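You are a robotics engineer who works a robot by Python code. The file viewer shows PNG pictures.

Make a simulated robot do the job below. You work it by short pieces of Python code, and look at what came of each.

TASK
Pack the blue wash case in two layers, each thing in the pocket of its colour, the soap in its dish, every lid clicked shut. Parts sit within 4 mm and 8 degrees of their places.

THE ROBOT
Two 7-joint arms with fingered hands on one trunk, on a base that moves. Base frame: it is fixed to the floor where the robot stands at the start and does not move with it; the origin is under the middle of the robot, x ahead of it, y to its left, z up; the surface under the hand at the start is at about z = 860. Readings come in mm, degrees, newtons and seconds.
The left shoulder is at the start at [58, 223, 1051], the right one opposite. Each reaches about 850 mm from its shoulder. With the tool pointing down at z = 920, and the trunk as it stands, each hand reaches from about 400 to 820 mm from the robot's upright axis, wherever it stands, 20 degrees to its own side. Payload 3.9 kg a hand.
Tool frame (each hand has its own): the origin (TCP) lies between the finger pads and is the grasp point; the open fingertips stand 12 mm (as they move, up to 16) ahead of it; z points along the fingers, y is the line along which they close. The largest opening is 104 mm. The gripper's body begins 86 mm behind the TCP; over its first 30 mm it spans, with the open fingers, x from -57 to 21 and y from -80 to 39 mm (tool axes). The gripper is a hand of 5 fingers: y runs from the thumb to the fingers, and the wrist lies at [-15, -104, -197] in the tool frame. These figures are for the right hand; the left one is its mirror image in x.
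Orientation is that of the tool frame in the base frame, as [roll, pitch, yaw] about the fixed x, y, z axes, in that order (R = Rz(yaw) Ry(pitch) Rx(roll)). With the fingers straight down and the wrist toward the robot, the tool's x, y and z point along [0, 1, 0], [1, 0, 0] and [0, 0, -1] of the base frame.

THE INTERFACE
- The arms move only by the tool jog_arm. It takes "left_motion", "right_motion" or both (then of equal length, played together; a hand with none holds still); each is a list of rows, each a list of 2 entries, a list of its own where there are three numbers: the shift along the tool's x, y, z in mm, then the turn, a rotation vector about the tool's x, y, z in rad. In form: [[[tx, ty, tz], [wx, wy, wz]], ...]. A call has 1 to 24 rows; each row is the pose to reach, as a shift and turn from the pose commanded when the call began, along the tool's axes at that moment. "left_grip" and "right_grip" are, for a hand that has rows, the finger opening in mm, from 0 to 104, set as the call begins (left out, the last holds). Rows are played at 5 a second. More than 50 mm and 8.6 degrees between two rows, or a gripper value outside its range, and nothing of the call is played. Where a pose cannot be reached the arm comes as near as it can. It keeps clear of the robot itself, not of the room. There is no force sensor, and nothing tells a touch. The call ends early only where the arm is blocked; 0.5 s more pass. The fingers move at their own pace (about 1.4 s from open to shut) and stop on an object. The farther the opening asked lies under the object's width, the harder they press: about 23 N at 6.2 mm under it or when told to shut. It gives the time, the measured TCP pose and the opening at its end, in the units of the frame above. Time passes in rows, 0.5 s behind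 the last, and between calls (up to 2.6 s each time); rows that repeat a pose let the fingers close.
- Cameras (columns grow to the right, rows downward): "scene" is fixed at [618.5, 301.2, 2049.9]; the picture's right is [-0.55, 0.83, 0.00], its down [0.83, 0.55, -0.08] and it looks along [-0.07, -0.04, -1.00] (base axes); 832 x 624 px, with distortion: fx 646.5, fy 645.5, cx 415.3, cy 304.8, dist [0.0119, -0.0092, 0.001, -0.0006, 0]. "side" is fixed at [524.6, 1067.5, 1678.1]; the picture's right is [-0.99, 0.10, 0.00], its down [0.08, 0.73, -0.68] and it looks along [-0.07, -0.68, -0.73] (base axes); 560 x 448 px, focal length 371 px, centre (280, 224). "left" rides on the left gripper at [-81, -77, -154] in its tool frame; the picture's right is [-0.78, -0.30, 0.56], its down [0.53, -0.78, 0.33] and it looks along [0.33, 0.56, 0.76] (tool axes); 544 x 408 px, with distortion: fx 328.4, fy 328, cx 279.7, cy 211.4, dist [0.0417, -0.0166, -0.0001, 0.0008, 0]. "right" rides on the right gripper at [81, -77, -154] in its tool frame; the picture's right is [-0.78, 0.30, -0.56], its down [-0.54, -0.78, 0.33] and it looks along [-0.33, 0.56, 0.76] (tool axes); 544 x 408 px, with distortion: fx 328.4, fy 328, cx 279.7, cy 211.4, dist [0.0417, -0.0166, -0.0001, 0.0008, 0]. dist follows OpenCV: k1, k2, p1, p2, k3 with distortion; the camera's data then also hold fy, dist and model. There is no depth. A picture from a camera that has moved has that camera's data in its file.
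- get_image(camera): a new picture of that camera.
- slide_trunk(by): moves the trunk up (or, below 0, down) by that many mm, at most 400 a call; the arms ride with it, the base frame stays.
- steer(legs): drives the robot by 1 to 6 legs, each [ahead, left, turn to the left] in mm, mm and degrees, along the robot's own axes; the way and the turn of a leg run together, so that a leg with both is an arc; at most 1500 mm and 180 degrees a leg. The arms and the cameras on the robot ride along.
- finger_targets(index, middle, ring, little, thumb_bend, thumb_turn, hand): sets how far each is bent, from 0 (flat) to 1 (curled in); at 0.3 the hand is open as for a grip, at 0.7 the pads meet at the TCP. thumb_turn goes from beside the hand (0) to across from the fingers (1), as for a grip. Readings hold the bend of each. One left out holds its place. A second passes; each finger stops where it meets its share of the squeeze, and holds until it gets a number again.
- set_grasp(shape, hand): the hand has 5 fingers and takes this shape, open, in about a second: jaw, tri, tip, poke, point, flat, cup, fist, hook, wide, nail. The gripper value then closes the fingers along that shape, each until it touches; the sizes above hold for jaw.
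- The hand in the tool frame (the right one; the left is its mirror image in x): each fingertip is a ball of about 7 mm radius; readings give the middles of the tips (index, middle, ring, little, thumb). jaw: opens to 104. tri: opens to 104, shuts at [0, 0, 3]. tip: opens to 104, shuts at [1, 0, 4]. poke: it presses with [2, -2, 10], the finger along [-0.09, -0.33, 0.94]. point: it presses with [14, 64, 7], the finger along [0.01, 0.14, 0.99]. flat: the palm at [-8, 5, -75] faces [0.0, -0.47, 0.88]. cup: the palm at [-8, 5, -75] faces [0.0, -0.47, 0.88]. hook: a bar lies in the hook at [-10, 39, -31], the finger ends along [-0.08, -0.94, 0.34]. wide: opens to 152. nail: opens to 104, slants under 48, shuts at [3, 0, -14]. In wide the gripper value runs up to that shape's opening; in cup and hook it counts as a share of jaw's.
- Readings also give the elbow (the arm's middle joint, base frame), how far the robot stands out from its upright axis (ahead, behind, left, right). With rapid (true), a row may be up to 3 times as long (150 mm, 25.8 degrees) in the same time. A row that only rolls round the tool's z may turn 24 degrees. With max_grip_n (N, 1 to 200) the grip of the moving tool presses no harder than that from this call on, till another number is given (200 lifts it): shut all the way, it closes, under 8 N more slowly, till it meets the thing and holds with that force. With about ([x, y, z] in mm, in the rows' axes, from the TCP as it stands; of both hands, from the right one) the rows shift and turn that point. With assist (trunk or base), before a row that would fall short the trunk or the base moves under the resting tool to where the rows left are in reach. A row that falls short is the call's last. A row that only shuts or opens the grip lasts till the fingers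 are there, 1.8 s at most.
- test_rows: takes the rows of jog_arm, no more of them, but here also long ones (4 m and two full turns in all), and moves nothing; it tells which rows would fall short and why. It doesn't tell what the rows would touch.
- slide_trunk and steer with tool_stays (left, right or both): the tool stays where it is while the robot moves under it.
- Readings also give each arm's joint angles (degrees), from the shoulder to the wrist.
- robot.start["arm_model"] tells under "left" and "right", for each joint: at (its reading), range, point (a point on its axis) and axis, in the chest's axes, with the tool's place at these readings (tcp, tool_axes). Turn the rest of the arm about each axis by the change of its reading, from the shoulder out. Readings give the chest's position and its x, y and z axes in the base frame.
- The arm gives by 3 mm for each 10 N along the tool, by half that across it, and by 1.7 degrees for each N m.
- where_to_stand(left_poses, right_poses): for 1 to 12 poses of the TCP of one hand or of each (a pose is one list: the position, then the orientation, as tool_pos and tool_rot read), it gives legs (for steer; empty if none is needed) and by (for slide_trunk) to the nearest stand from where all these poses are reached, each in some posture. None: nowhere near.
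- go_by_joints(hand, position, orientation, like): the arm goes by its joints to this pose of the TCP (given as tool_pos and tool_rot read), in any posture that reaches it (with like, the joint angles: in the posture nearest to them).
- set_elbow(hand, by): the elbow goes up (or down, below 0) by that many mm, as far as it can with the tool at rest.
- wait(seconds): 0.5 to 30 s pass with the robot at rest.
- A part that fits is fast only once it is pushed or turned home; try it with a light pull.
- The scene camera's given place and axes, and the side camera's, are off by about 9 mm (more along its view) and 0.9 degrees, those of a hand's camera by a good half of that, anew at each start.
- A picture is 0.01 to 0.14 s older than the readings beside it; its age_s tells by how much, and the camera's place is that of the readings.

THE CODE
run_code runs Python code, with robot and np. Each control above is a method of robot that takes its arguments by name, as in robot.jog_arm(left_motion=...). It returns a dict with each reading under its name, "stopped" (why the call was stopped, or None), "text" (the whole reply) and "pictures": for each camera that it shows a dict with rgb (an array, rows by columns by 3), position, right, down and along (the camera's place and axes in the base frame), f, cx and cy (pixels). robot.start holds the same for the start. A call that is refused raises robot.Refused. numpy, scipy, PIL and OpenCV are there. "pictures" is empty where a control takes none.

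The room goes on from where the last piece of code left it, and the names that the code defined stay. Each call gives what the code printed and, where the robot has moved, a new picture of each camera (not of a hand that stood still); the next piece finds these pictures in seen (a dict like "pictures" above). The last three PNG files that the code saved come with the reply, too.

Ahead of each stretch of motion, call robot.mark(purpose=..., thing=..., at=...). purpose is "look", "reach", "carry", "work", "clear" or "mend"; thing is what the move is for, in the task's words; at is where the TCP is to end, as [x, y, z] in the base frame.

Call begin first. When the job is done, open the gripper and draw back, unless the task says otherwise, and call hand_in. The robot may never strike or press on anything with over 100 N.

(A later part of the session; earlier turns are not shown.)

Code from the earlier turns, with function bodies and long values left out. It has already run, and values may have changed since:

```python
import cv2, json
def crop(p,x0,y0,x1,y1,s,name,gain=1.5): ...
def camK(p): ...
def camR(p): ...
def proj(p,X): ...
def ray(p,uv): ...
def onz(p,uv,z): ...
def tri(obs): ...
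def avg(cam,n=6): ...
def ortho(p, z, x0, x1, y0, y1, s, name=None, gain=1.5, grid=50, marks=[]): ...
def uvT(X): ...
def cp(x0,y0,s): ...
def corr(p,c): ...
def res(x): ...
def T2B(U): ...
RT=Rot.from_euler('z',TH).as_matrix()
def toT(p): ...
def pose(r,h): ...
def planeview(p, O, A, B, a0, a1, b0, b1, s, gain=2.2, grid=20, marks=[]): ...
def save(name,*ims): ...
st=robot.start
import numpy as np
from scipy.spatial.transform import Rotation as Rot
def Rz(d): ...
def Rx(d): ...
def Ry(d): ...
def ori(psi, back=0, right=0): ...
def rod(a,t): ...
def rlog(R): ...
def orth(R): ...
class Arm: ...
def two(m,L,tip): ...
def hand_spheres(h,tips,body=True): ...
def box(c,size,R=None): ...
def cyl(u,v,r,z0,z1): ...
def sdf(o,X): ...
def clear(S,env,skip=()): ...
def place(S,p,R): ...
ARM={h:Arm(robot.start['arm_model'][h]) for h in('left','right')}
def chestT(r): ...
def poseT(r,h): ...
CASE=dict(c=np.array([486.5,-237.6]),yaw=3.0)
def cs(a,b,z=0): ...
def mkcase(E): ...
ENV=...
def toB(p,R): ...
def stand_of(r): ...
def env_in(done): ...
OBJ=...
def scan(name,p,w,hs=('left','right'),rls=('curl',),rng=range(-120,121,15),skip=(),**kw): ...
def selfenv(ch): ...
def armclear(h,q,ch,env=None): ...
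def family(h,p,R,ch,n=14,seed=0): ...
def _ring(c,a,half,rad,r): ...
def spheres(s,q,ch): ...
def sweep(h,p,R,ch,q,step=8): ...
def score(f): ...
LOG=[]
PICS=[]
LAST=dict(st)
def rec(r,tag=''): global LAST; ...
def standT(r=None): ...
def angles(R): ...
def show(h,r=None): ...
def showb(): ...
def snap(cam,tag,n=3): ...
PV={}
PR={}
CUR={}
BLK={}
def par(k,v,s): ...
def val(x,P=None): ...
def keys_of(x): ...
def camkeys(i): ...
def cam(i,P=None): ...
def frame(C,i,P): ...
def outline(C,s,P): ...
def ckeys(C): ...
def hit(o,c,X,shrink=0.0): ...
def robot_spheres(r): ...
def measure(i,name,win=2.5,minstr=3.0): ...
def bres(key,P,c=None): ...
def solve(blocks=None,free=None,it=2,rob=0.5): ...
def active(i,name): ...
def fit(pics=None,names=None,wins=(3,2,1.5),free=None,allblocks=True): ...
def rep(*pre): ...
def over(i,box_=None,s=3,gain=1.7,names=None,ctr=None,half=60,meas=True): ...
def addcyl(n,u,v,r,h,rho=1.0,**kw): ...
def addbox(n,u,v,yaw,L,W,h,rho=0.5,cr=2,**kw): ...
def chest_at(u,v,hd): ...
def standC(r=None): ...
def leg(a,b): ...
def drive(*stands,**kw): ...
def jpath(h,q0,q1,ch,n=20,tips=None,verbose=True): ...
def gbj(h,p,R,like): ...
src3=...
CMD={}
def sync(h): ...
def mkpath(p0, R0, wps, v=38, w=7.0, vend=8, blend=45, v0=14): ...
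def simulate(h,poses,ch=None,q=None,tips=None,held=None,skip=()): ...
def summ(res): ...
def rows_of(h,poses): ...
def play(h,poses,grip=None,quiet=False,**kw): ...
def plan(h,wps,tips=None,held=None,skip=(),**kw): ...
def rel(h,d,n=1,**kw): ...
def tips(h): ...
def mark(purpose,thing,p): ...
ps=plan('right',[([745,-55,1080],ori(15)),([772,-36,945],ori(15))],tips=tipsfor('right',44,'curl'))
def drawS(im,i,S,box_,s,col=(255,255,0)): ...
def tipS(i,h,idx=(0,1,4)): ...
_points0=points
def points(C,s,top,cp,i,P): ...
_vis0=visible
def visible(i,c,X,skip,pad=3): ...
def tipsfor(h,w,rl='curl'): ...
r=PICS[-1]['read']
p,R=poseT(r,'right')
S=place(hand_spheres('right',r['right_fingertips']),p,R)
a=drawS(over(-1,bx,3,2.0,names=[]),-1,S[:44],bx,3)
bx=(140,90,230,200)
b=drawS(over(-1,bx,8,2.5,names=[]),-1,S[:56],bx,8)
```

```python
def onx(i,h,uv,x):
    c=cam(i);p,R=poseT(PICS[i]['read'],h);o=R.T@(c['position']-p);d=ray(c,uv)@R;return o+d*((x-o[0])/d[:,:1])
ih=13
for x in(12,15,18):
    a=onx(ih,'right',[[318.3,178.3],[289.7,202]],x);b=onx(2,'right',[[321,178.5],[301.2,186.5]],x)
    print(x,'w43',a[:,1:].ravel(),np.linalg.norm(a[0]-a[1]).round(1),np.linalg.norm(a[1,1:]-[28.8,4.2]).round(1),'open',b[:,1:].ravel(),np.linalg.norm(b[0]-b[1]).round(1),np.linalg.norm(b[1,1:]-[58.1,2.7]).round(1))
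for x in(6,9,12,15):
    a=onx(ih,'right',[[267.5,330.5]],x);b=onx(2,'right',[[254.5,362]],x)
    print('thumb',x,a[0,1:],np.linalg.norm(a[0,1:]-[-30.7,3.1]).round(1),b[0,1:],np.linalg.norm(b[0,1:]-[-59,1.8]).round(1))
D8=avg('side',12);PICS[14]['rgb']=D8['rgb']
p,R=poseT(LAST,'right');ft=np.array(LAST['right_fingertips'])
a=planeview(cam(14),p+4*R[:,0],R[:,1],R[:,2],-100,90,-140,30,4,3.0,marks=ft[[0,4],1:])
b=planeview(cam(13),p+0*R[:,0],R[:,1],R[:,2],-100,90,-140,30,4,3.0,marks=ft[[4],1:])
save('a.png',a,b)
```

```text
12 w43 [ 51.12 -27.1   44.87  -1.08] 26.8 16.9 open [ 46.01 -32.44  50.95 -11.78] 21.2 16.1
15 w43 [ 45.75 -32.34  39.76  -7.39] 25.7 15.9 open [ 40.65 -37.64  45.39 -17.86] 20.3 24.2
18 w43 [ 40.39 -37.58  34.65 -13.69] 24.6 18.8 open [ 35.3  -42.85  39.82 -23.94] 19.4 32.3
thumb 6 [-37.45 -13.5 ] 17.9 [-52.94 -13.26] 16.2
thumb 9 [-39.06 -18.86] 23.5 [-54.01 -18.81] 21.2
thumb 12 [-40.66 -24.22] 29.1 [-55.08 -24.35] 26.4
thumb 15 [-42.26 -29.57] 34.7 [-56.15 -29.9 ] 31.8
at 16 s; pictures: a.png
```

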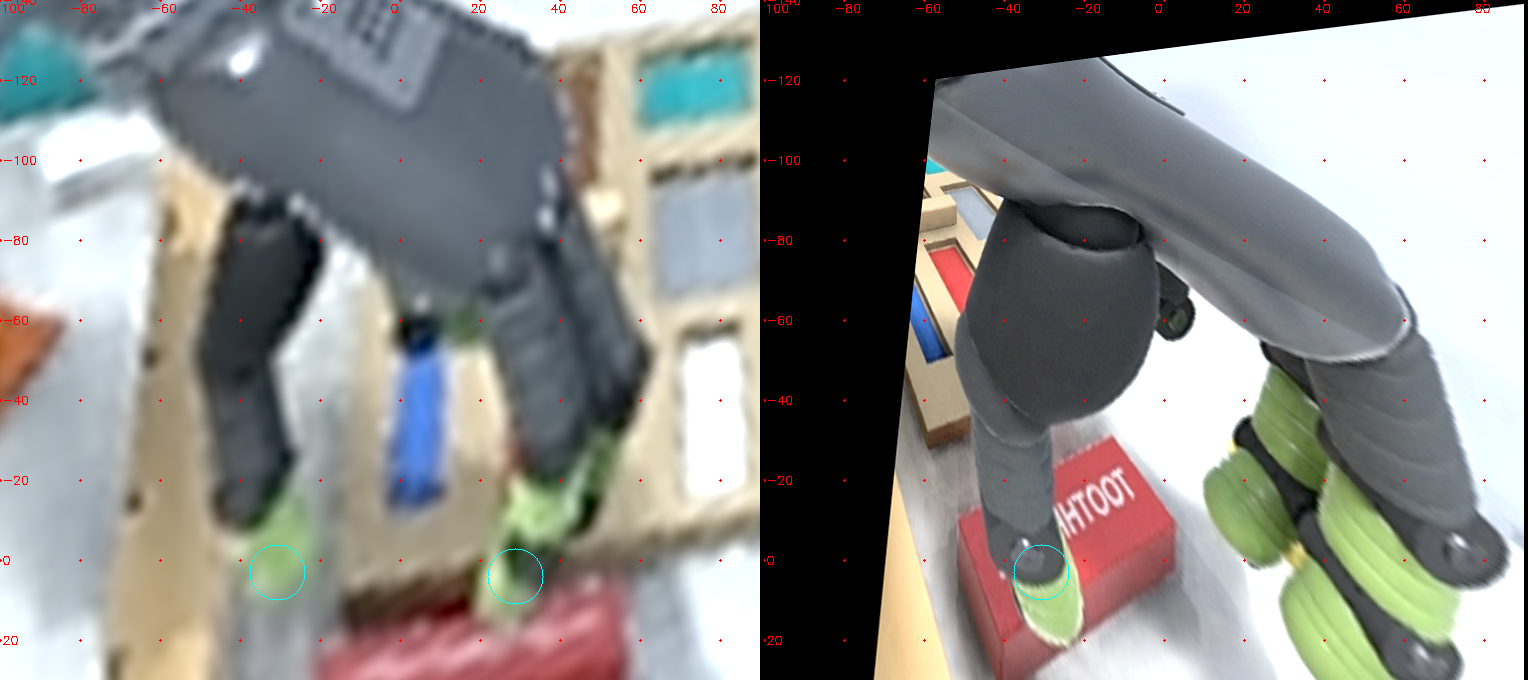

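```python
src4=r'''
from functools import lru_cache
F3=[((12,22,-76),(43,25,19.3)),((-9,31,-80),(46,28,20)),((-28,27,-79),(43,26,19)),((-46,20,-79),(35,21,18)),((5,-27,-90),(42,36,19.4))]
def chain(j,t):
    m,L=F3[j];m=np.array(m,float);sg=-1 if j==4 else 1;d=np.array([sg*(t[1]-m[1]),t[2]-m[2]]);D=np.linalg.norm(d);cpl=0.75 if j<4 else 0.85
    def ends(b):
        a=np.array([0,-b,-b*(1+cpl)]);return np.cumsum(np.c_[np.sin(a),np.cos(a)]*np.array(L)[:,None],0)
    lo,hi=0,2.0
    for _ in range(18):
        b=(lo+hi)/2
        if np.linalg.norm(ends(b)[-1])>D:lo=b
        else:hi=b
    E=ends(b);E*=D/np.linalg.norm(E[-1]);th=np.arctan2(d[0],d[1])-np.arctan2(E[-1,0],E[-1,1]);c,s=np.cos(th),np.sin(th)
    E=np.c_[E[:,0]*c+E[:,1]*s,-E[:,0]*s+E[:,1]*c];f=np.cumsum(L)/sum(L)
    return np.vstack([m,np.c_[m[0]+(t[0]-m[0])*f,m[1]+sg*E[:,0],m[2]+E[:,1]]])
def hand_spheres(h,tips,body=True):
    tips=np.array(tips,float).copy()
    if h=='left':tips[:,0]*=-1
    S=[]
    for j in range(5):
        J=chain(j,tips[j]);rr=(9.5,8.7,7.7,6.7) if j<4 else(15,11,9,7.8)
        for k,fs in enumerate(((0,.25,.5,.75),(0,.5) if j<4 else(0,.33,.66),(0,.5,1))):
            for f in fs:S.append(np.r_[J[k]+(J[k+1]-J[k])*f,rr[k]+(rr[k+1]-rr[k])*f])
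    if body:
        for x in(-40,-18,4):
            for y,z in((20,-86),(0,-97),(-20,-108),(-40,-119)):S.append([x,y,z,17.5])
        S+=[[-15,-55,-128,30],[-15,-62,-152,41],[-15,-83,-175,41],[85,-84,-164,23],[55,-76,-162,10],[35,-70,-160,10]]
    S=np.array(S,float)
    if h=='left':S[:,0]*=-1
    return S
def tipsfor(h,w,rl='curl',tip=False):
    y=w/2+7.3
    T=np.array([[8.3,y,4.2],[-8.5,y,4],[-25,-7.3,-54],[-36,-8.5,-60],[0,-y-1.5,3]],float)
    if tip:T[0,0]=1;T[1]=[-10,-5,-52]
    if rl=='flat':
        T[2]=[-30,101,-32];T[3]=[-50,84,-42]
        if tip:T[1]=[-9,106,-24]
    if h=='left':T[:,0]*=-1
    return T
'''
open('hand.py','w').write(src4); exec(src4)
r=PICS[13]['read'];p,R=poseT(r,'right');S=place(hand_spheres('right',r['right_fingertips']),p,R)
bx=(220,100,544,408);a=drawS(over(13,bx,2.6,2.0,names=[]),13,S[np.r_[0:18,36:46]],bx,2.6)
bx=(140,90,230,200);b=drawS(over(14,bx,7.5,2.5,names=[]),14,S[np.r_[0:18,36:46,58:64]],bx,7.5)
save('b.png',a,b)
OBJ['pulid']=cyl(768,-36.5,15,861,872);OBJ['paste']=box([789.5,-78,872],[80,24,22])
S=hand_spheres('right',tipsfor('right',40))
print([(ps,clear(place(S,np.array([768,-36.5,873]),ori(ps)),{**ENV,**OBJ},skip=('table','pulid'))) for ps in(-15,0,15,30,45)])
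rep('pujar','case','tray')
```

```text
[(-15, (-2.5, 'bar1', 42)), (0, (-10.1, 'bar1', 42)), (15, (-9.2, 'bar1', 42)), (30, (-5.8, 'bar1', 42)), (45, (-1.4, 'blk1', 8))]
pujar.u=621.38(0.47) v=-316.57(0.46) r=14.86(0.14) h=27.16(0.35) rd=9.69(0.09)
case.u=484.15(0.41) v=-236.16(0.43) yaw=3.10(0.08) L=141.68(0.24) W=221.50(0.40) h=77.05(0.44) zi=13.60(0.29) zf=4.00(2.00)
tray.u=821.04(0.50) v=-223.03(0.39) yaw=0.84(0.09) L=127.97(0.27) W=207.23(0.41) h=9.89(0.42)
at 16 s; pictures: b.png
```

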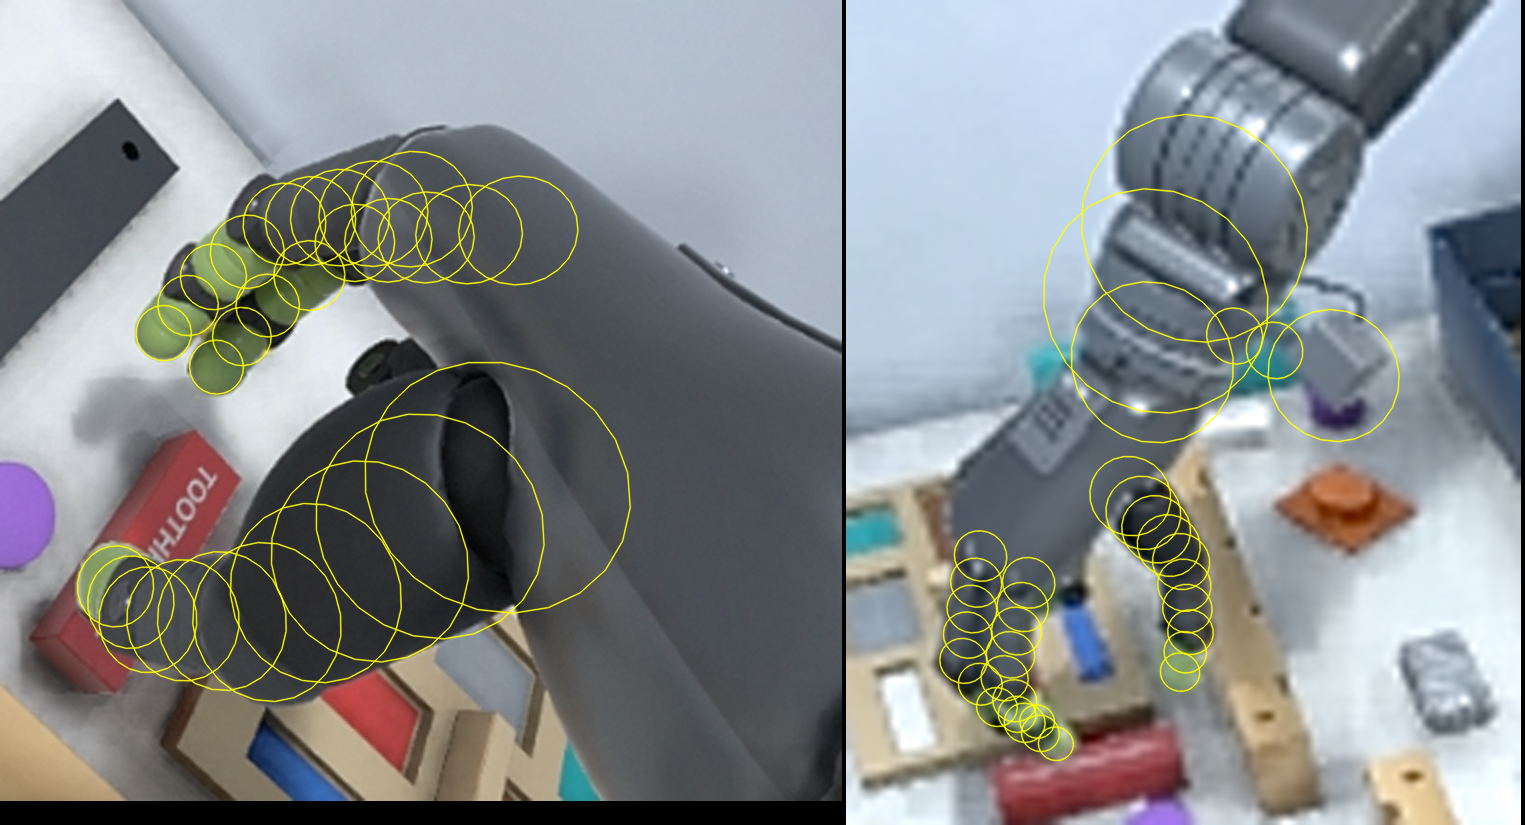

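```python
addbox('bar1',713.5,-149,0,27,236,43,rho=1,cr=3,edges=(0,1,2,3),lw=0.3);addbox('bar2',664.5,110,0,27,236,43,rho=1,cr=3,lw=0.3);addbox('tealR',696,-356,0,134,12,43,rho=1,cr=3)
CUR['paste'].update(rho=par('paste.rho',3,2),sig=0.7);PV['paste.h']=21;PV['paste.W']=24
fit(wins=(3,2,1.5)); rep('right','T','bar1','bar2','tealR','paste','pulid')
def upd():
    z=PV['T.z'];g=lambda n,k:PV[f'{n}.{k}']
    for n in('bar1','bar2','tealR','blk1','blk2'):ENV[n]=box([g(n,'u'),g(n,'v'),z+g(n,'h')/2],[g(n,'L'),g(n,'W'),g(n,'h')],Rz(g(n,'yaw')))
    for n in list(OBJ):
        if n in FIX or n+'.u' not in PV:continue
        OBJ[n]=cyl(g(n,'u'),g(n,'v'),g(n,'r'),z,z+g(n,'h')) if n+'.r' in PV else box([g(n,'u'),g(n,'v'),z+g(n,'h')/2],[g(n,'L'),g(n,'W'),g(n,'h')],Rz(g(n,'yaw')))
    CASE['c']=np.array([PV['case.u'],PV['case.v']]);CASE['yaw']=PV['case.yaw'];mkcase(ENV);ENV['table']=box([657,340,z-100],[618,1450,200])
def mkcase(E):
    R=Rz(CASE['yaw']);z=PV['T.z'];H=PV['case.h']+0.5
    E['case_far']=box(cs(69,0,z+H/2),[4,222,H],R);E['case_near']=box(cs(-69,0,z+H/2),[4,222,H],R)
    E['case_right']=box(cs(0,-109,z+H/2),[142,4,H],R);E['case_left']=box(cs(0,109,z+H/2),[142,4,H],R)
    E['case_ledgeR']=box(cs(0,-104,z+22),[134,6,44],R);E['case_ledgeL']=box(cs(0,104,z+22),[134,6,44],R)
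    E['case_insert']=box(cs(0,0,z+PV['case.zi']/2),[134,214,PV['case.zi']],R)
FIX=set();upd()
for k in list(ENV):
    if k.startswith('board') or k in('tile','rack','wallB'):o=ENV[k];ENV[k]=(o[0],o[1]+[-3,1,0],*o[2:])
for k in('balm','pumice','comb','brush','trayh','clidh'):o=OBJ[k];OBJ[k]=(o[0],o[1]+[-3,1,1],*o[2:])
BIG={k:v for k,v in ENV.items() if k.startswith(('table','wall','board','case_f','case_n','case_r','case_left')) and not k.startswith('board_g')}
def best_ori(h,c,S,E,psis,backs=(0,),rights=(0,),off=(0,0,4),n=6,skip=('table',)):
    out=[]
    for ps in psis:
        for b in backs:
            for rt in rights:
                R=ori(ps,b,rt);out.append((clear(place(S,np.array(c)-R@np.array(off,float),R),E,skip),ps,b,rt))
    out.sort(key=lambda o:-o[0][0]+0.15*(abs(o[2])+abs(o[3])));return out[:n]
c=[PV['pulid.u'],PV['pulid.v'],PV['T.z']+7.5]
for w in(38,42):
    print(w,best_ori('right',c,hand_spheres('right',tipsfor('right',w)),{**ENV,**OBJ},range(-60,100,4),(0,),(-3,0,3),skip=('table','pulid'),n=10))
save('a.png',over(13,(100,220,340,408),5,2.0))
```

```text
right.0=-1.01(0.25) 1=0.11(0.22) 2=-2.74(0.56) 3=-0.11(0.05) 4=-0.18(0.05) 5=-0.16(0.05)
T.z=860.54(0.60)
bar1.u=711.28(0.41) v=-146.10(0.34) yaw=-0.10(0.07) L=25.93(0.15) W=227.40(0.42) h=45.58(0.33)
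bar2.u=666.52(0.36) v=110.92(0.29) yaw=-0.37(0.07) L=21.07(0.18) W=231.27(0.46) h=43.90(0.66)
tealR.u=694.39(0.52) v=-353.74(0.44) yaw=-0.41(0.15) L=132.19(0.43) W=11.17(0.29) h=45.59(0.39)
paste.u=788.99(0.53) v=-78.41(0.37) yaw=-0.89(0.53) L=79.48(0.78) W=23.55(0.67) h=20.13(1.19) rho=1.44(1.31)
pulid.u=768.26(0.40) v=-36.72(0.24) r=14.85(0.08) h=10.66(0.38)
38 [((2.8, 'bar1', 42), -16, 0, -3), ((1.4, 'bar1', 42), -16, 0, 0), ((1.7, 'blk1', 7), 36, 0, 3), ((1.6, 'paste', 15), -20, 0, -3), ((1.1, 'blk1', 7), 36, 0, 0), ((1.3, 'bar1', 41), 32, 0, 3), ((0.8, 'paste', 15), -20, 0, 0), ((0.8, 'blk1', 7), 40, 0, 3), ((0.3, 'blk1', 7), 40, 0, 0), ((0.1, 'bar1', 41), 32, 0, 0)]
42 [((2.2, 'bar1', 43), -16, 0, -3), ((0.8, 'bar1', 42), -16, 0, 0), ((1.1, 'paste', 15), -20, 0, -3), ((1.1, 'blk1', 7), 36, 0, 3), ((0.6, 'blk1', 7), 36, 0, 0), ((0.3, 'paste', 15), -20, 0, 0), ((0.5, 'bar1', 41), 32, 0, 3), ((-0.2, 'blk1', 7), 40, 0, 0), ((0.1, 'blk1', 8), 40, 0, 3), ((-0.6, 'bar1', 41), 32, 0, 0)]
at 16 s; pictures: a.png
```

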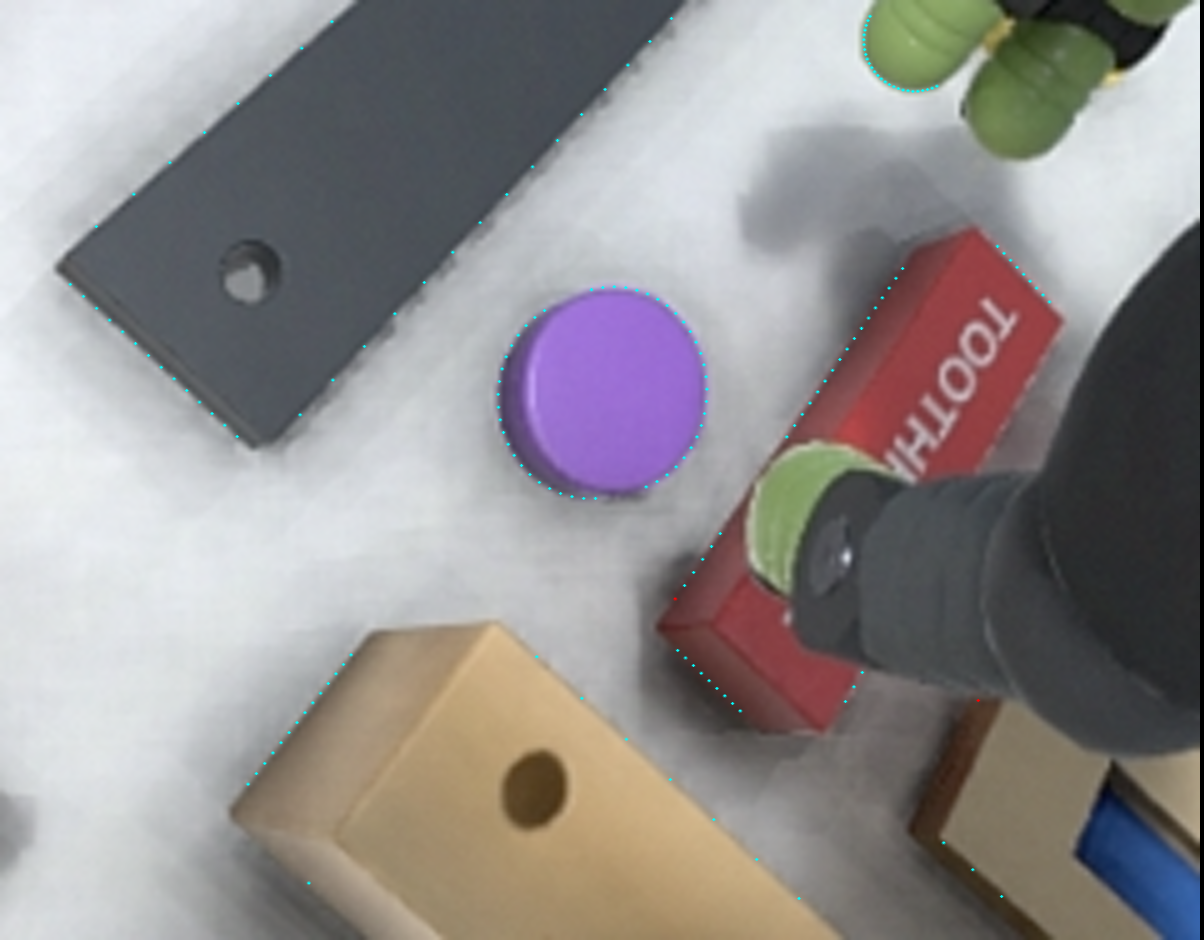

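```python
Rg=ori(-16,0,-2);lid=np.array([PV['pulid.u'],PV['pulid.v'],PV['T.z']+6.9]);pg=lid-Rg@np.array([0,0.3,4.1])
mark('reach','purple lid',pg)
ps=plan('right',[(pg+[0,0,45],Rg),(pg+[0,0,12],Rg)],tips=tipsfor('right',40),skip=('table','pulid'),vend=6,blend=20)
play('right',ps,grip=40);tips('right');_=snap('right','pulid_lo')
for h in('left','right'):CUR['tip'+h]['t']=(0,len(PICS))
fit(pics=[-1],wins=(3,2,1.5)); rep('right','T','pulid','bar1')
bx=(150,150,400,400);save('a.png',drawS(over(-1,bx,4,2.0),-1,tipS(-1,'right'),bx,4))
```

```text
rows 9 ikerr 0.0 margin 47 arm (12.7, 'board', 5) hand (2.2, 'bar1', 7) held (999, '', 0) other 336 qend [ 74  43 -99  90  38 -60  80]
right p [767.9 -36.5 883.8] ang [-15.8  -0.2  -2. ] w 40.3 q [ 74  43 -99  90  38 -60  80] elb [ 458. -214. 1187.] clr (16.0, 'board', 22)
   lag [-0.12  0.02  0.26] [0.05 0.19 0.19]
right bend [0.55, 0.55, 0.95, 0.96, 0.55, 1.0] tips [[7.6, 27.0, 3.9], [-9.6, 26.5, 3.8], [-24.6, -7.3, -55.5], [-35.3, -7.7, -60.9], [-1.0, -28.5, 3.0]] w 40.3
right.0=-1.03(0.23) 1=-0.23(0.20) 2=-3.35(0.43) 3=-0.05(0.04) 4=-0.14(0.04) 5=-0.17(0.05)
T.z=861.10(0.46)
pulid.u=767.49(0.27) v=-36.39(0.22) r=14.88(0.07) h=10.56(0.26)
bar1.u=710.52(0.27) v=-145.80(0.31) yaw=-0.15(0.06) L=26.04(0.13) W=227.31(0.39) h=45.42(0.30)
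at 19 s; pictures: scene, right, side, a.png
```

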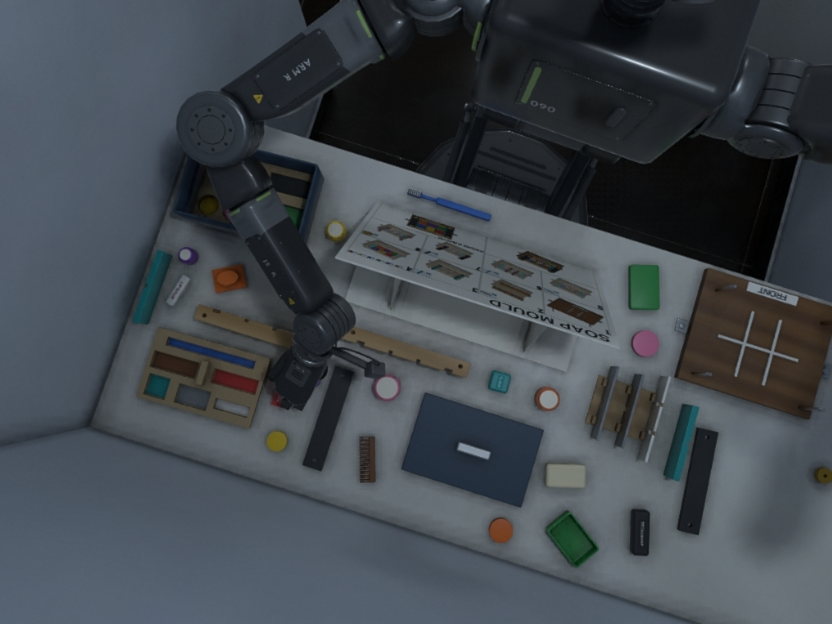

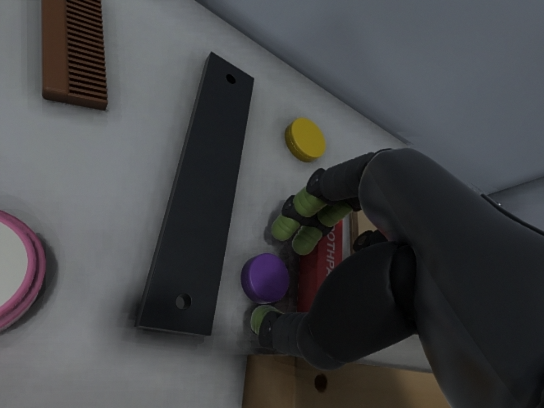

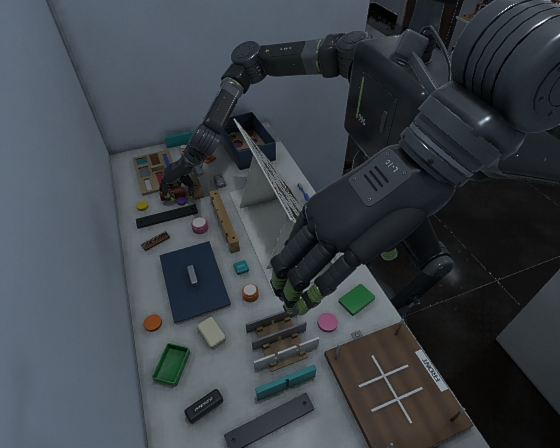

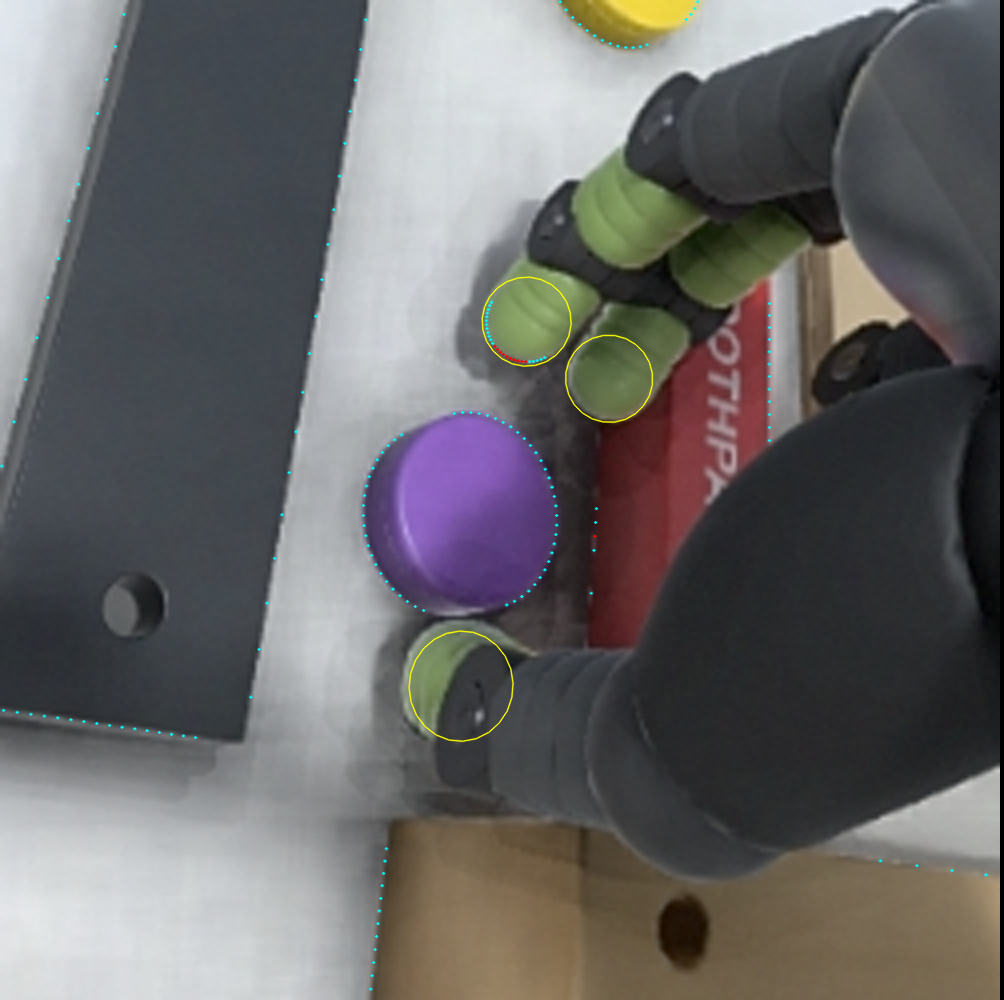

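```python
lid=np.array([PV['pulid.u'],PV['pulid.v'],PV['T.z']+6.9]);pg=lid-Rg@np.array([-0.3,0.3,4.1])
d=pg-poseT(LAST,'right')[0];print(d)
p,R=CMD['right'];play('right',[(p+d*[1,1,f],R) for f in(.45,.8,1)])
play('right',[CMD['right']],grip=0);tips('right');_=snap('right','pulid_grip')
bx=(200,180,360,360);save('a.png',drawS(over(-1,bx,5,2.0),-1,tipS(-1,'right'),bx,5))
```

```text
[ -0.57   0.59 -11.71]
right p [768.3 -35.5 872.5] ang [-15.7  -0.2  -2. ] w 40.3 q [ 73  43 -99  89  37 -59  80] elb [ 458. -210. 1182.] clr (17.4, 'board', 22)
   lag [0.83 0.37 0.68] [0.05 0.19 0.29]
right p [768.3 -36.1 872.3] ang [-15.8  -0.2  -2. ] w 23.9 q [  74   43 -100   89   37  -58   81] elb [ 460. -208. 1184.] clr (17.1, 'board', 22)
   lag [ 0.88 -0.17  0.48] [0.05 0.19 0.19]
right bend [0.61, 0.62, 0.99, 1.0, 0.61, 1.0] tips [[9.6, 19.5, 2.0], [-9.0, 17.7, 3.6], [-25.1, -6.7, -60.4], [-35.9, -8.2, -67.4], [0.9, -17.6, 3.3]] w 23.9
at 21 s; pictures: scene, right, side, a.png
```

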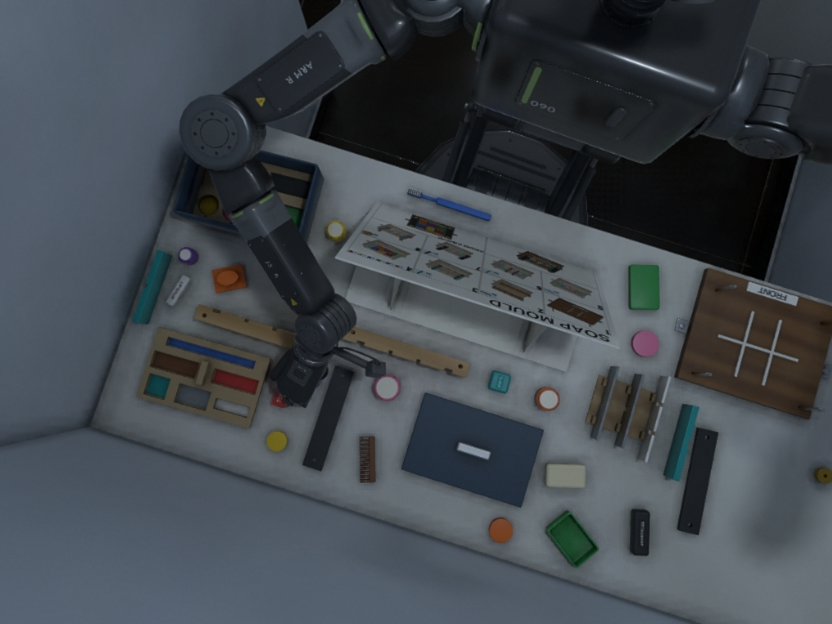

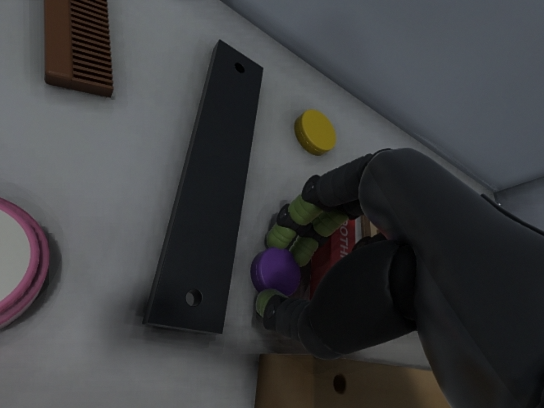

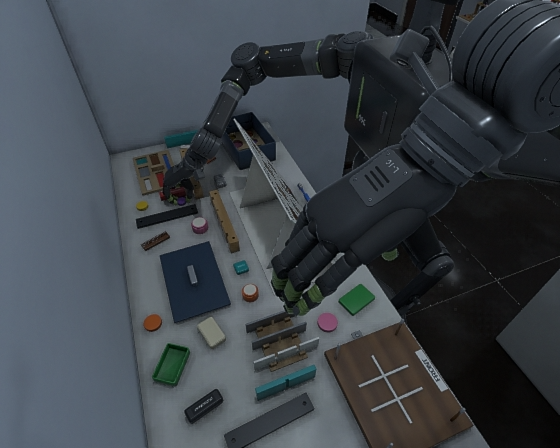

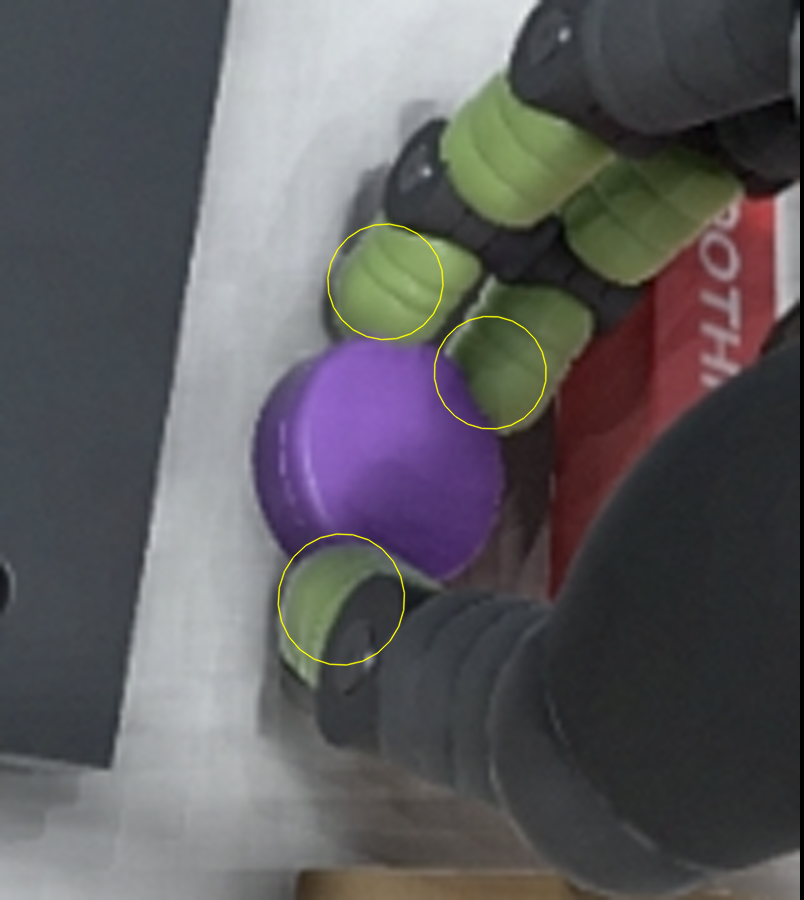

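```python
def hold(name,h,base,c,yaw=0,tag=None,sp=1.5,sa=2.0,i0=None,**kw):
    # base: curve dict with the shape; c: centre of its bottom in the table frame now
    p,R=poseT(LAST,h);n=tag or name+'H';o=R.T@(np.array(c,float)-p)
    F=('tool',h,R.T@Rz(yaw))+tuple(par(f'{n}.{k}',x,sp if k!='z' else 1.0) for k,x in zip('xyz',o))+(par(n+'.rz',0,sa),par(n+'.rx',0,sa),par(n+'.ry',0,sa))
    C_={k:v for k,v in base.items() if k not in('yaw','t')};C_.update(fr=F,u=0,v=0,z0=0,z1=name+'.h',t=(len(PICS)-1 if i0 is None else i0,1e9),cams=(h,),pad=1.5);C_.update(kw);CUR[n]=C_;return n
def ended(name,i=None):
    i=len(PICS) if i is None else i;CUR[name]['t']=(CUR[name].get('t',(0,))[0],i)
def inhand(n):
    F=CUR[n]['fr'];return np.array([PV[k] for k in F[3:6]]),F[2]@Rz(PV[F[6]])@Rx(PV[F[7]])@Ry(PV[F[8]])
def objpose(n,r=None):
    p,R=poseT(r or LAST,CUR[n]['fr'][1]);o,Ro=inhand(n);return p+R@o,R@Ro
def tcp_for(n,c,R):
    o,Ro=inhand(n);return np.array(c,float)-R@o
def level(n,psi):
    # tool orientation with heading psi in which the held thing is level
    o,Ro=inhand(n);R=ori(psi);z=R@Ro[:,2];ax=np.cross(z,[0,0,1]);return Rot.from_rotvec(ax/max(np.linalg.norm(ax),1e-9)*np.arcsin(np.linalg.norm(ax))).as_matrix()@R
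ended('pulid',len(PICS)-1);OBJ.pop('pulid');PICS[-1]['env']={**ENV,**OBJ}
hold('pulid','right',CUR['pulid'],[PV['pulid.u'],PV['pulid.v'],PV['T.z']])
fit(pics=[-1],wins=(3,2,1.5));rep('pulidH','pulid','pujar','T');print(objpose('pulidH'))
PV['bar1.W']=236;PR['bar1.W']=(236,.05);PV['bar1.v']-=4.3;CUR['bar1']['edges']=(0,1,2);fit(names=['bar1'],wins=(2,1.5));upd()
jar=np.array([PV['pujar.u'],PV['pujar.v'],PV['T.z']+PV['pujar.h']])
Rj=level('pulidH',-4);pj=tcp_for('pulidH',jar,Rj);print(pj,angles(Rj))
p,R=CMD['right']
ps=plan('right',[(p+[3,0,55],R),(p+[-25,-80,85],ori(-10,0,-2)),(pj+[5,20,55],Rj),(pj+[0,0,12],Rj)],skip=('table',),blend=35,vend=6)
res=simulate('right',ps+[(pj-[0,0,9],Rj)],skip=('table','pujar'))
for r_ in res:print(r_['q'].round(),r_['arm'],r_['hand'])
```

```text
pulidH.x=0.85(0.41) y=-0.20(0.47) z=11.33(0.72) rz=0.01(2.00) rx=-0.10(1.23) ry=1.19(1.40)
pulid.u=767.61(0.26) v=-36.58(0.21) r=14.89(0.06) h=10.55(0.25)
pujar.u=620.77(0.31) v=-316.57(0.37) r=14.90(0.15) h=27.19(0.34) rd=9.69(0.09)
T.z=860.98(0.43)
(array([768.22, -35.57, 860.95]), array([[ 1.  , -0.  ,  0.02],
       [ 0.  ,  1.  ,  0.  ],
       [-0.02, -0.  ,  1.  ]]))
[ 620.75 -317.06  899.56] [-4.01  0.89 -1.56]
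rows 14 ikerr 0.0 margin 41 arm (10.8, 'wallR', 13) hand (8.9, 'bar1', 0) held (999, '', 0) other 336 qend [  79   87 -106   94   73  -26   18]
[  75.   43. -100.   90.   39.  -60.   80.] (13.7, 'board', 22) (8.9, 'bar1', 42)
[ 78.  44. -99.  92.  41. -62.  78.] (13.3, 'board', 23) (17.7, 'bar1', 44)
[ 80.  48. -99.  95.  44. -62.  74.] (25.3, 'board', 24) (25.5, 'bar1', 45)
[ 82.  54. -99.  98.  46. -58.  68.] (35.5, 'board', 30) (30.8, 'bar1', 45)
[ 83.  60. -99. 100.  49. -55.  62.] (53.1, 'board', 29) (37.3, 'bar1', 45)
[  83.   66. -100.  102.   50.  -51.   57.] (43.5, 'wallR', 8) (38.7, 'bar1', 45)
[  83.   72. -101.  103.   52.  -47.   52.] (32.2, 'wallR', 8) (39.6, 'bar1', 17)
[  83.   77. -101.  103.   56.  -44.   46.] (24.6, 'wallR', 8) (39.3, 'bar1', 17)
[  83.   82. -102.  102.   60.  -40.   38.] (20.0, 'wallR', 8) (43.7, 'bar1', 8)
[  83.   87. -102.  101.   67.  -36.   28.] (17.8, 'wallR', 14) (51.9, 'case_far', 43)
[  82.   89. -104.   98.   71.  -32.   21.] (15.6, 'wallR', 18) (31.0, 'wallR', 46)
[  80.   88. -105.   96.   72.  -29.   19.] (12.9, 'wallR', 18) (22.5, 'wallR', 46)
[  80.   87. -106.   94.   73.  -27.   19.] (11.5, 'wallR', 18) (17.1, 'tealR', 17)
[  79.   87. -106.   94.   73.  -26.   18.] (10.8, 'wallR', 18) (13.6, 'tealR', 17)
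[  77.   85. -108.   92.   71.  -22.   21.] (11.4, 'wallR', 18) (12.0, 'tealR', 15)
at 21 s; pictures: none, as the robot has not moved
```

```python
def _ring(c,a,half,rad,r,n=12):
    b=np.cross(a,[0.3,0.5,0.8]);b/=np.linalg.norm(b);d=np.cross(a,b)
    return [np.r_[c+s*(half-r)*a+(rad-r)*(np.cos(t)*b+np.sin(t)*d),r] for s in(-1,1) for t in np.arange(n)*2*np.pi/n]
for tag,r in [('st',st)]+LOG:
    ch=chestT(r);x,y,hd=standT(r);out=[]
    for h,sg,so in(('left',1,r['stands out'][2]),('right',-1,r['stands out'][3])):
        t,R,P_,A=ARM[h].fk(r[h+'_joint angles'],ch);n=sg*Rz(hd)[:,1];e=RT.T@np.array(r[h+'_elbow'])
        out+=[h,round(so-(e-[x,y,0])@n),'axis.n %.2f'%(A[3]@n),'up.n %.2f'%((P_[3]-P_[1])@n/328),'fk-e',(P_[3]-e).round()]
    print(tag,*out)
```

```text
st left 76 axis.n 0.36 up.n 0.90 fk-e [-0.  0. -2.] right 48 axis.n 0.16 up.n 0.05 fk-e [ 1.  1. -3.]
leg1 left 72 axis.n 0.36 up.n 0.90 fk-e [ 0. -1.  0.] right 56 axis.n 0.17 up.n 0.05 fk-e [ 1. -3. -1.]
up left 75 axis.n 0.43 up.n 0.86 fk-e [ 1.  2. -1.] right 58 axis.n 0.12 up.n 0.03 fk-e [-0.  1. -2.]
drive left 77 axis.n 0.43 up.n 0.86 fk-e [-1.  3.  0.] right 54 axis.n 0.12 up.n 0.03 fk-e [ 1.  3. -0.]
gbj left 74 axis.n 0.43 up.n 0.86 fk-e [-0. -2.  3.] right 69 axis.n 0.03 up.n 0.89 fk-e [-3. -4.  1.]
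tri left 74 axis.n 0.43 up.n 0.86 fk-e [ 0. -2.  3.] right 67 axis.n 0.03 up.n 0.89 fk-e [ 0. -2.  3.]
jog left 72 axis.n 0.43 up.n 0.86 fk-e [ 1. -3.  2.] right 71 axis.n -0.11 up.n 0.73 fk-e [ 2. -3. -0.]
jog left 73 axis.n 0.43 up.n 0.86 fk-e [ 1. -3.  1.] right 69 axis.n -0.11 up.n 0.64 fk-e [-0. -0.  1.]
jog left 73 axis.n 0.43 up.n 0.86 fk-e [ 1. -3.  1.] right 70 axis.n -0.11 up.n 0.63 fk-e [ 0. -1. -0.]
jog left 74 axis.n 0.43 up.n 0.86 fk-e [-1. -2. -2.] right 73 axis.n -0.13 up.n 0.63 fk-e [-1. -3. -1.]
at 21 s; pictures: none, as the robot has not moved
```

```python
def spheres(s,q,ch):
    t,R,P,A=s.fk(q,ch);S=[];up=(P[3]-P[1])/np.linalg.norm(P[3]-P[1]);fo=(P[5]-P[3])/np.linalg.norm(P[5]-P[3])
    for f in np.linspace(0,.9,6):S.append(np.r_[P[1]+(P[3]-P[1])*f,55])
    S+=_ring(P[3],A[3],58,54,20,8)
    o=up-fo;o/=max(np.linalg.norm(o),1e-6);S+=[np.r_[P[3]+up*22+A[3]*k,50] for k in(-12,12)]+[np.r_[P[3]+o*22,50]]
    for f in np.linspace(0.0,0.85,7):S.append(np.r_[P[4]+(P[5]-P[4])*f,46])
    S+=_ring(P[5],A[5],47,47,20,8)
    return np.array(S)
Arm.spheres=spheres
ENV['wallR']=box([500,-888,1000],[1150,1000,3000]);BIG['wallR']=ENV['wallR']
mark('carry','purple lid',pj)
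p,R=CMD['right']
ps=plan('right',[(p+[3,0,55],R),(p+[-20,-70,85],ori(-10,0,-2)),(np.array([700,-190,965]),Rj)],skip=('table',),blend=35,vend=14)
play('right',ps)
_drive0=drive
def drive(*stands,**kw):
    old={h:poseT(LAST,h) for h in CMD};r=_drive0(*stands,**kw)
    for h in CMD:sync(h)
    return r
r=drive((230,273,-3));_=snap('right','pu_mid')
ps=plan('right',[(pj+[8,25,55],Rj),(pj+[0,0,14],Rj)],skip=('table',),blend=35,vend=6)
```

```text
rows 8 ikerr 0.0 margin 42 arm (12.3, 'wallR', 7) hand (9.0, 'bar1', 0) held (999, '', 0) other 336 qend [  84   73 -101  102   57  -45   45]
right p [ 698.7 -189.   964. ] ang [-4.2  0.9 -1.7] w 23.3 q [ 82  74 -98 102  56 -45  45] elb [ 321. -305. 1241.] clr (11.0, 'wallR', 22)
   lag [-1.33  1.   -1.  ] [-0.14  0.   -0.19]
now [231.3 274.8  -2.9]
rows 9 ikerr 0.0 margin 42 arm (19.6, 'wallR', 8) hand (14.6, 'pujar', 8) held (999, '', 0) other 336 qend [  77   87 -104   85   91  -25   -1]
at 26 s; pictures: scene, right, left, side
```

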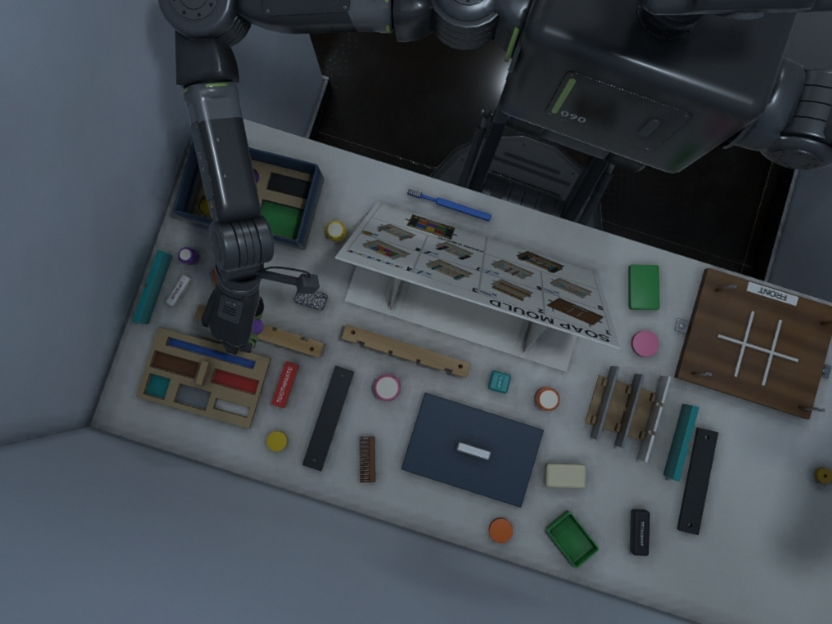

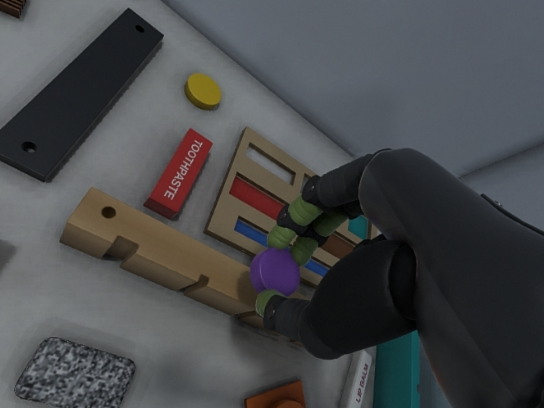

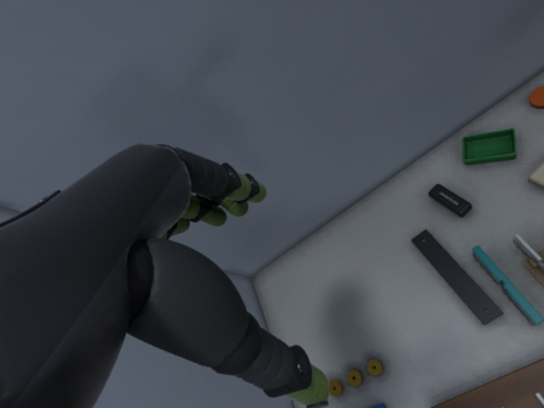

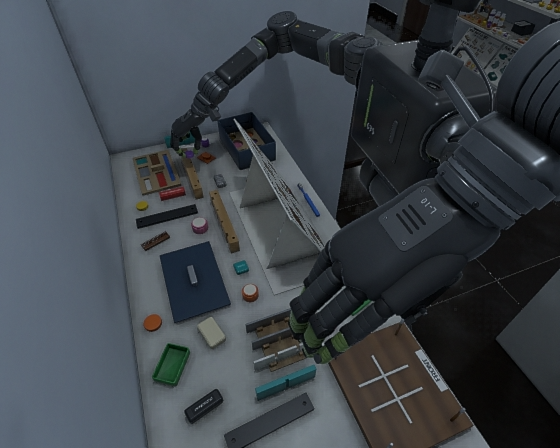

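```python
MOUNT={}
for h in('left','right'):
    L_=[(lambda p,R,q:(R.T@(q['position']-p),R.T@camR(q).T))(*poseT(q['read'],h),q) for q in PICS if q['cam']==h]
    print(h,np.array([x[0] for x in L_]).round(1).tolist())
    MOUNT[h]=(np.median([x[0] for x in L_],0),Rot.from_matrix([x[1] for x in L_]).mean().as_matrix())
    print([np.degrees(Rot.from_matrix(x[1]@MOUNT[h][1].T).magnitude()).round(2) for x in L_])
_snap0=snap
def snap(c,tag,n=4):
    global LAST
    p=_snap0(c,tag,n)
    if c in MOUNT:
        R=camR(p).T@MOUNT[c][1].T;t=p['position']-R@MOUNT[c][0];a,b=toB(t,R);LAST=dict(LAST);LAST[c+'_tool_pos']=a;LAST[c+'_tool_rot']=b;p['read']=LAST
    p['env']={**ENV,**OBJ};return p
play('right',ps);_=snap('right','pu_hover');show('right')
fit(pics=[-2,-1],wins=(3,2,1.5));rep('right','T','pulidH','pujar');c,Ro=objpose('pulidH');print(c,Ro[:,2])
bx=(190,210,350,370);save('a.png',over(-1,bx,6,2.4))
```

```text
left [[-81.2, -76.9, -154.5], [-80.8, -77.4, -154.6], [-81.3, -77.4, -155.2], [-81.3, -76.9, -156.2]]
[np.float64(0.08), np.float64(0.17), np.float64(0.08), np.float64(0.13)]
right [[80.2, -78.4, -153.6], [81.4, -76.5, -154.6], [82.1, -78.4, -153.6], [81.0, -78.1, -153.9], [83.3, -77.2, -152.7], [83.6, -77.9, -153.5], [81.1, -77.8, -154.3], [80.9, -77.9, -152.9], [81.4, -78.3, -153.4]]
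[np.float64(0.06), np.float64(0.16), np.float64(0.11), np.float64(0.09), np.float64(0.05), np.float64(0.18), np.float64(0.05), np.float64(0.17), np.float64(0.18)]
right p [ 621.3 -319.9  911.7] ang [-4.2  0.9 -1.5] w 22.6 q [  73   87 -100   85   91  -25   -2] elb [ 245. -274. 1248.] clr (15.3, 'wallR', 44)
   lag [ 0.52 -2.89 -1.86] [ 0.06 -0.01 -0.19]
right p [ 620.7 -319.7  912.2] ang [-4.1  0.8 -1.7] w 22.6 q [  73   87 -100   85   91  -25   -2] elb [ 245. -274. 1248.] clr (15.3, 'wallR', 44)
right.0=-1.13(0.19) 1=-0.40(0.16) 2=-3.39(0.38) 3=-0.06(0.04) 4=-0.17(0.04) 5=-0.14(0.03)
T.z=860.37(0.36)
pulidH.x=0.81(0.34) y=-0.01(0.37) z=11.62(0.59) rz=0.21(2.00) rx=-0.88(0.96) ry=1.66(1.10)
pujar.u=621.16(0.24) v=-317.25(0.21) r=14.95(0.10) h=27.69(0.24) rd=9.57(0.07)
[ 620.91 -319.23  900.54] [0.01 0.02 1.  ]
at 29 s; pictures: scene, right, left, side, a.png
```

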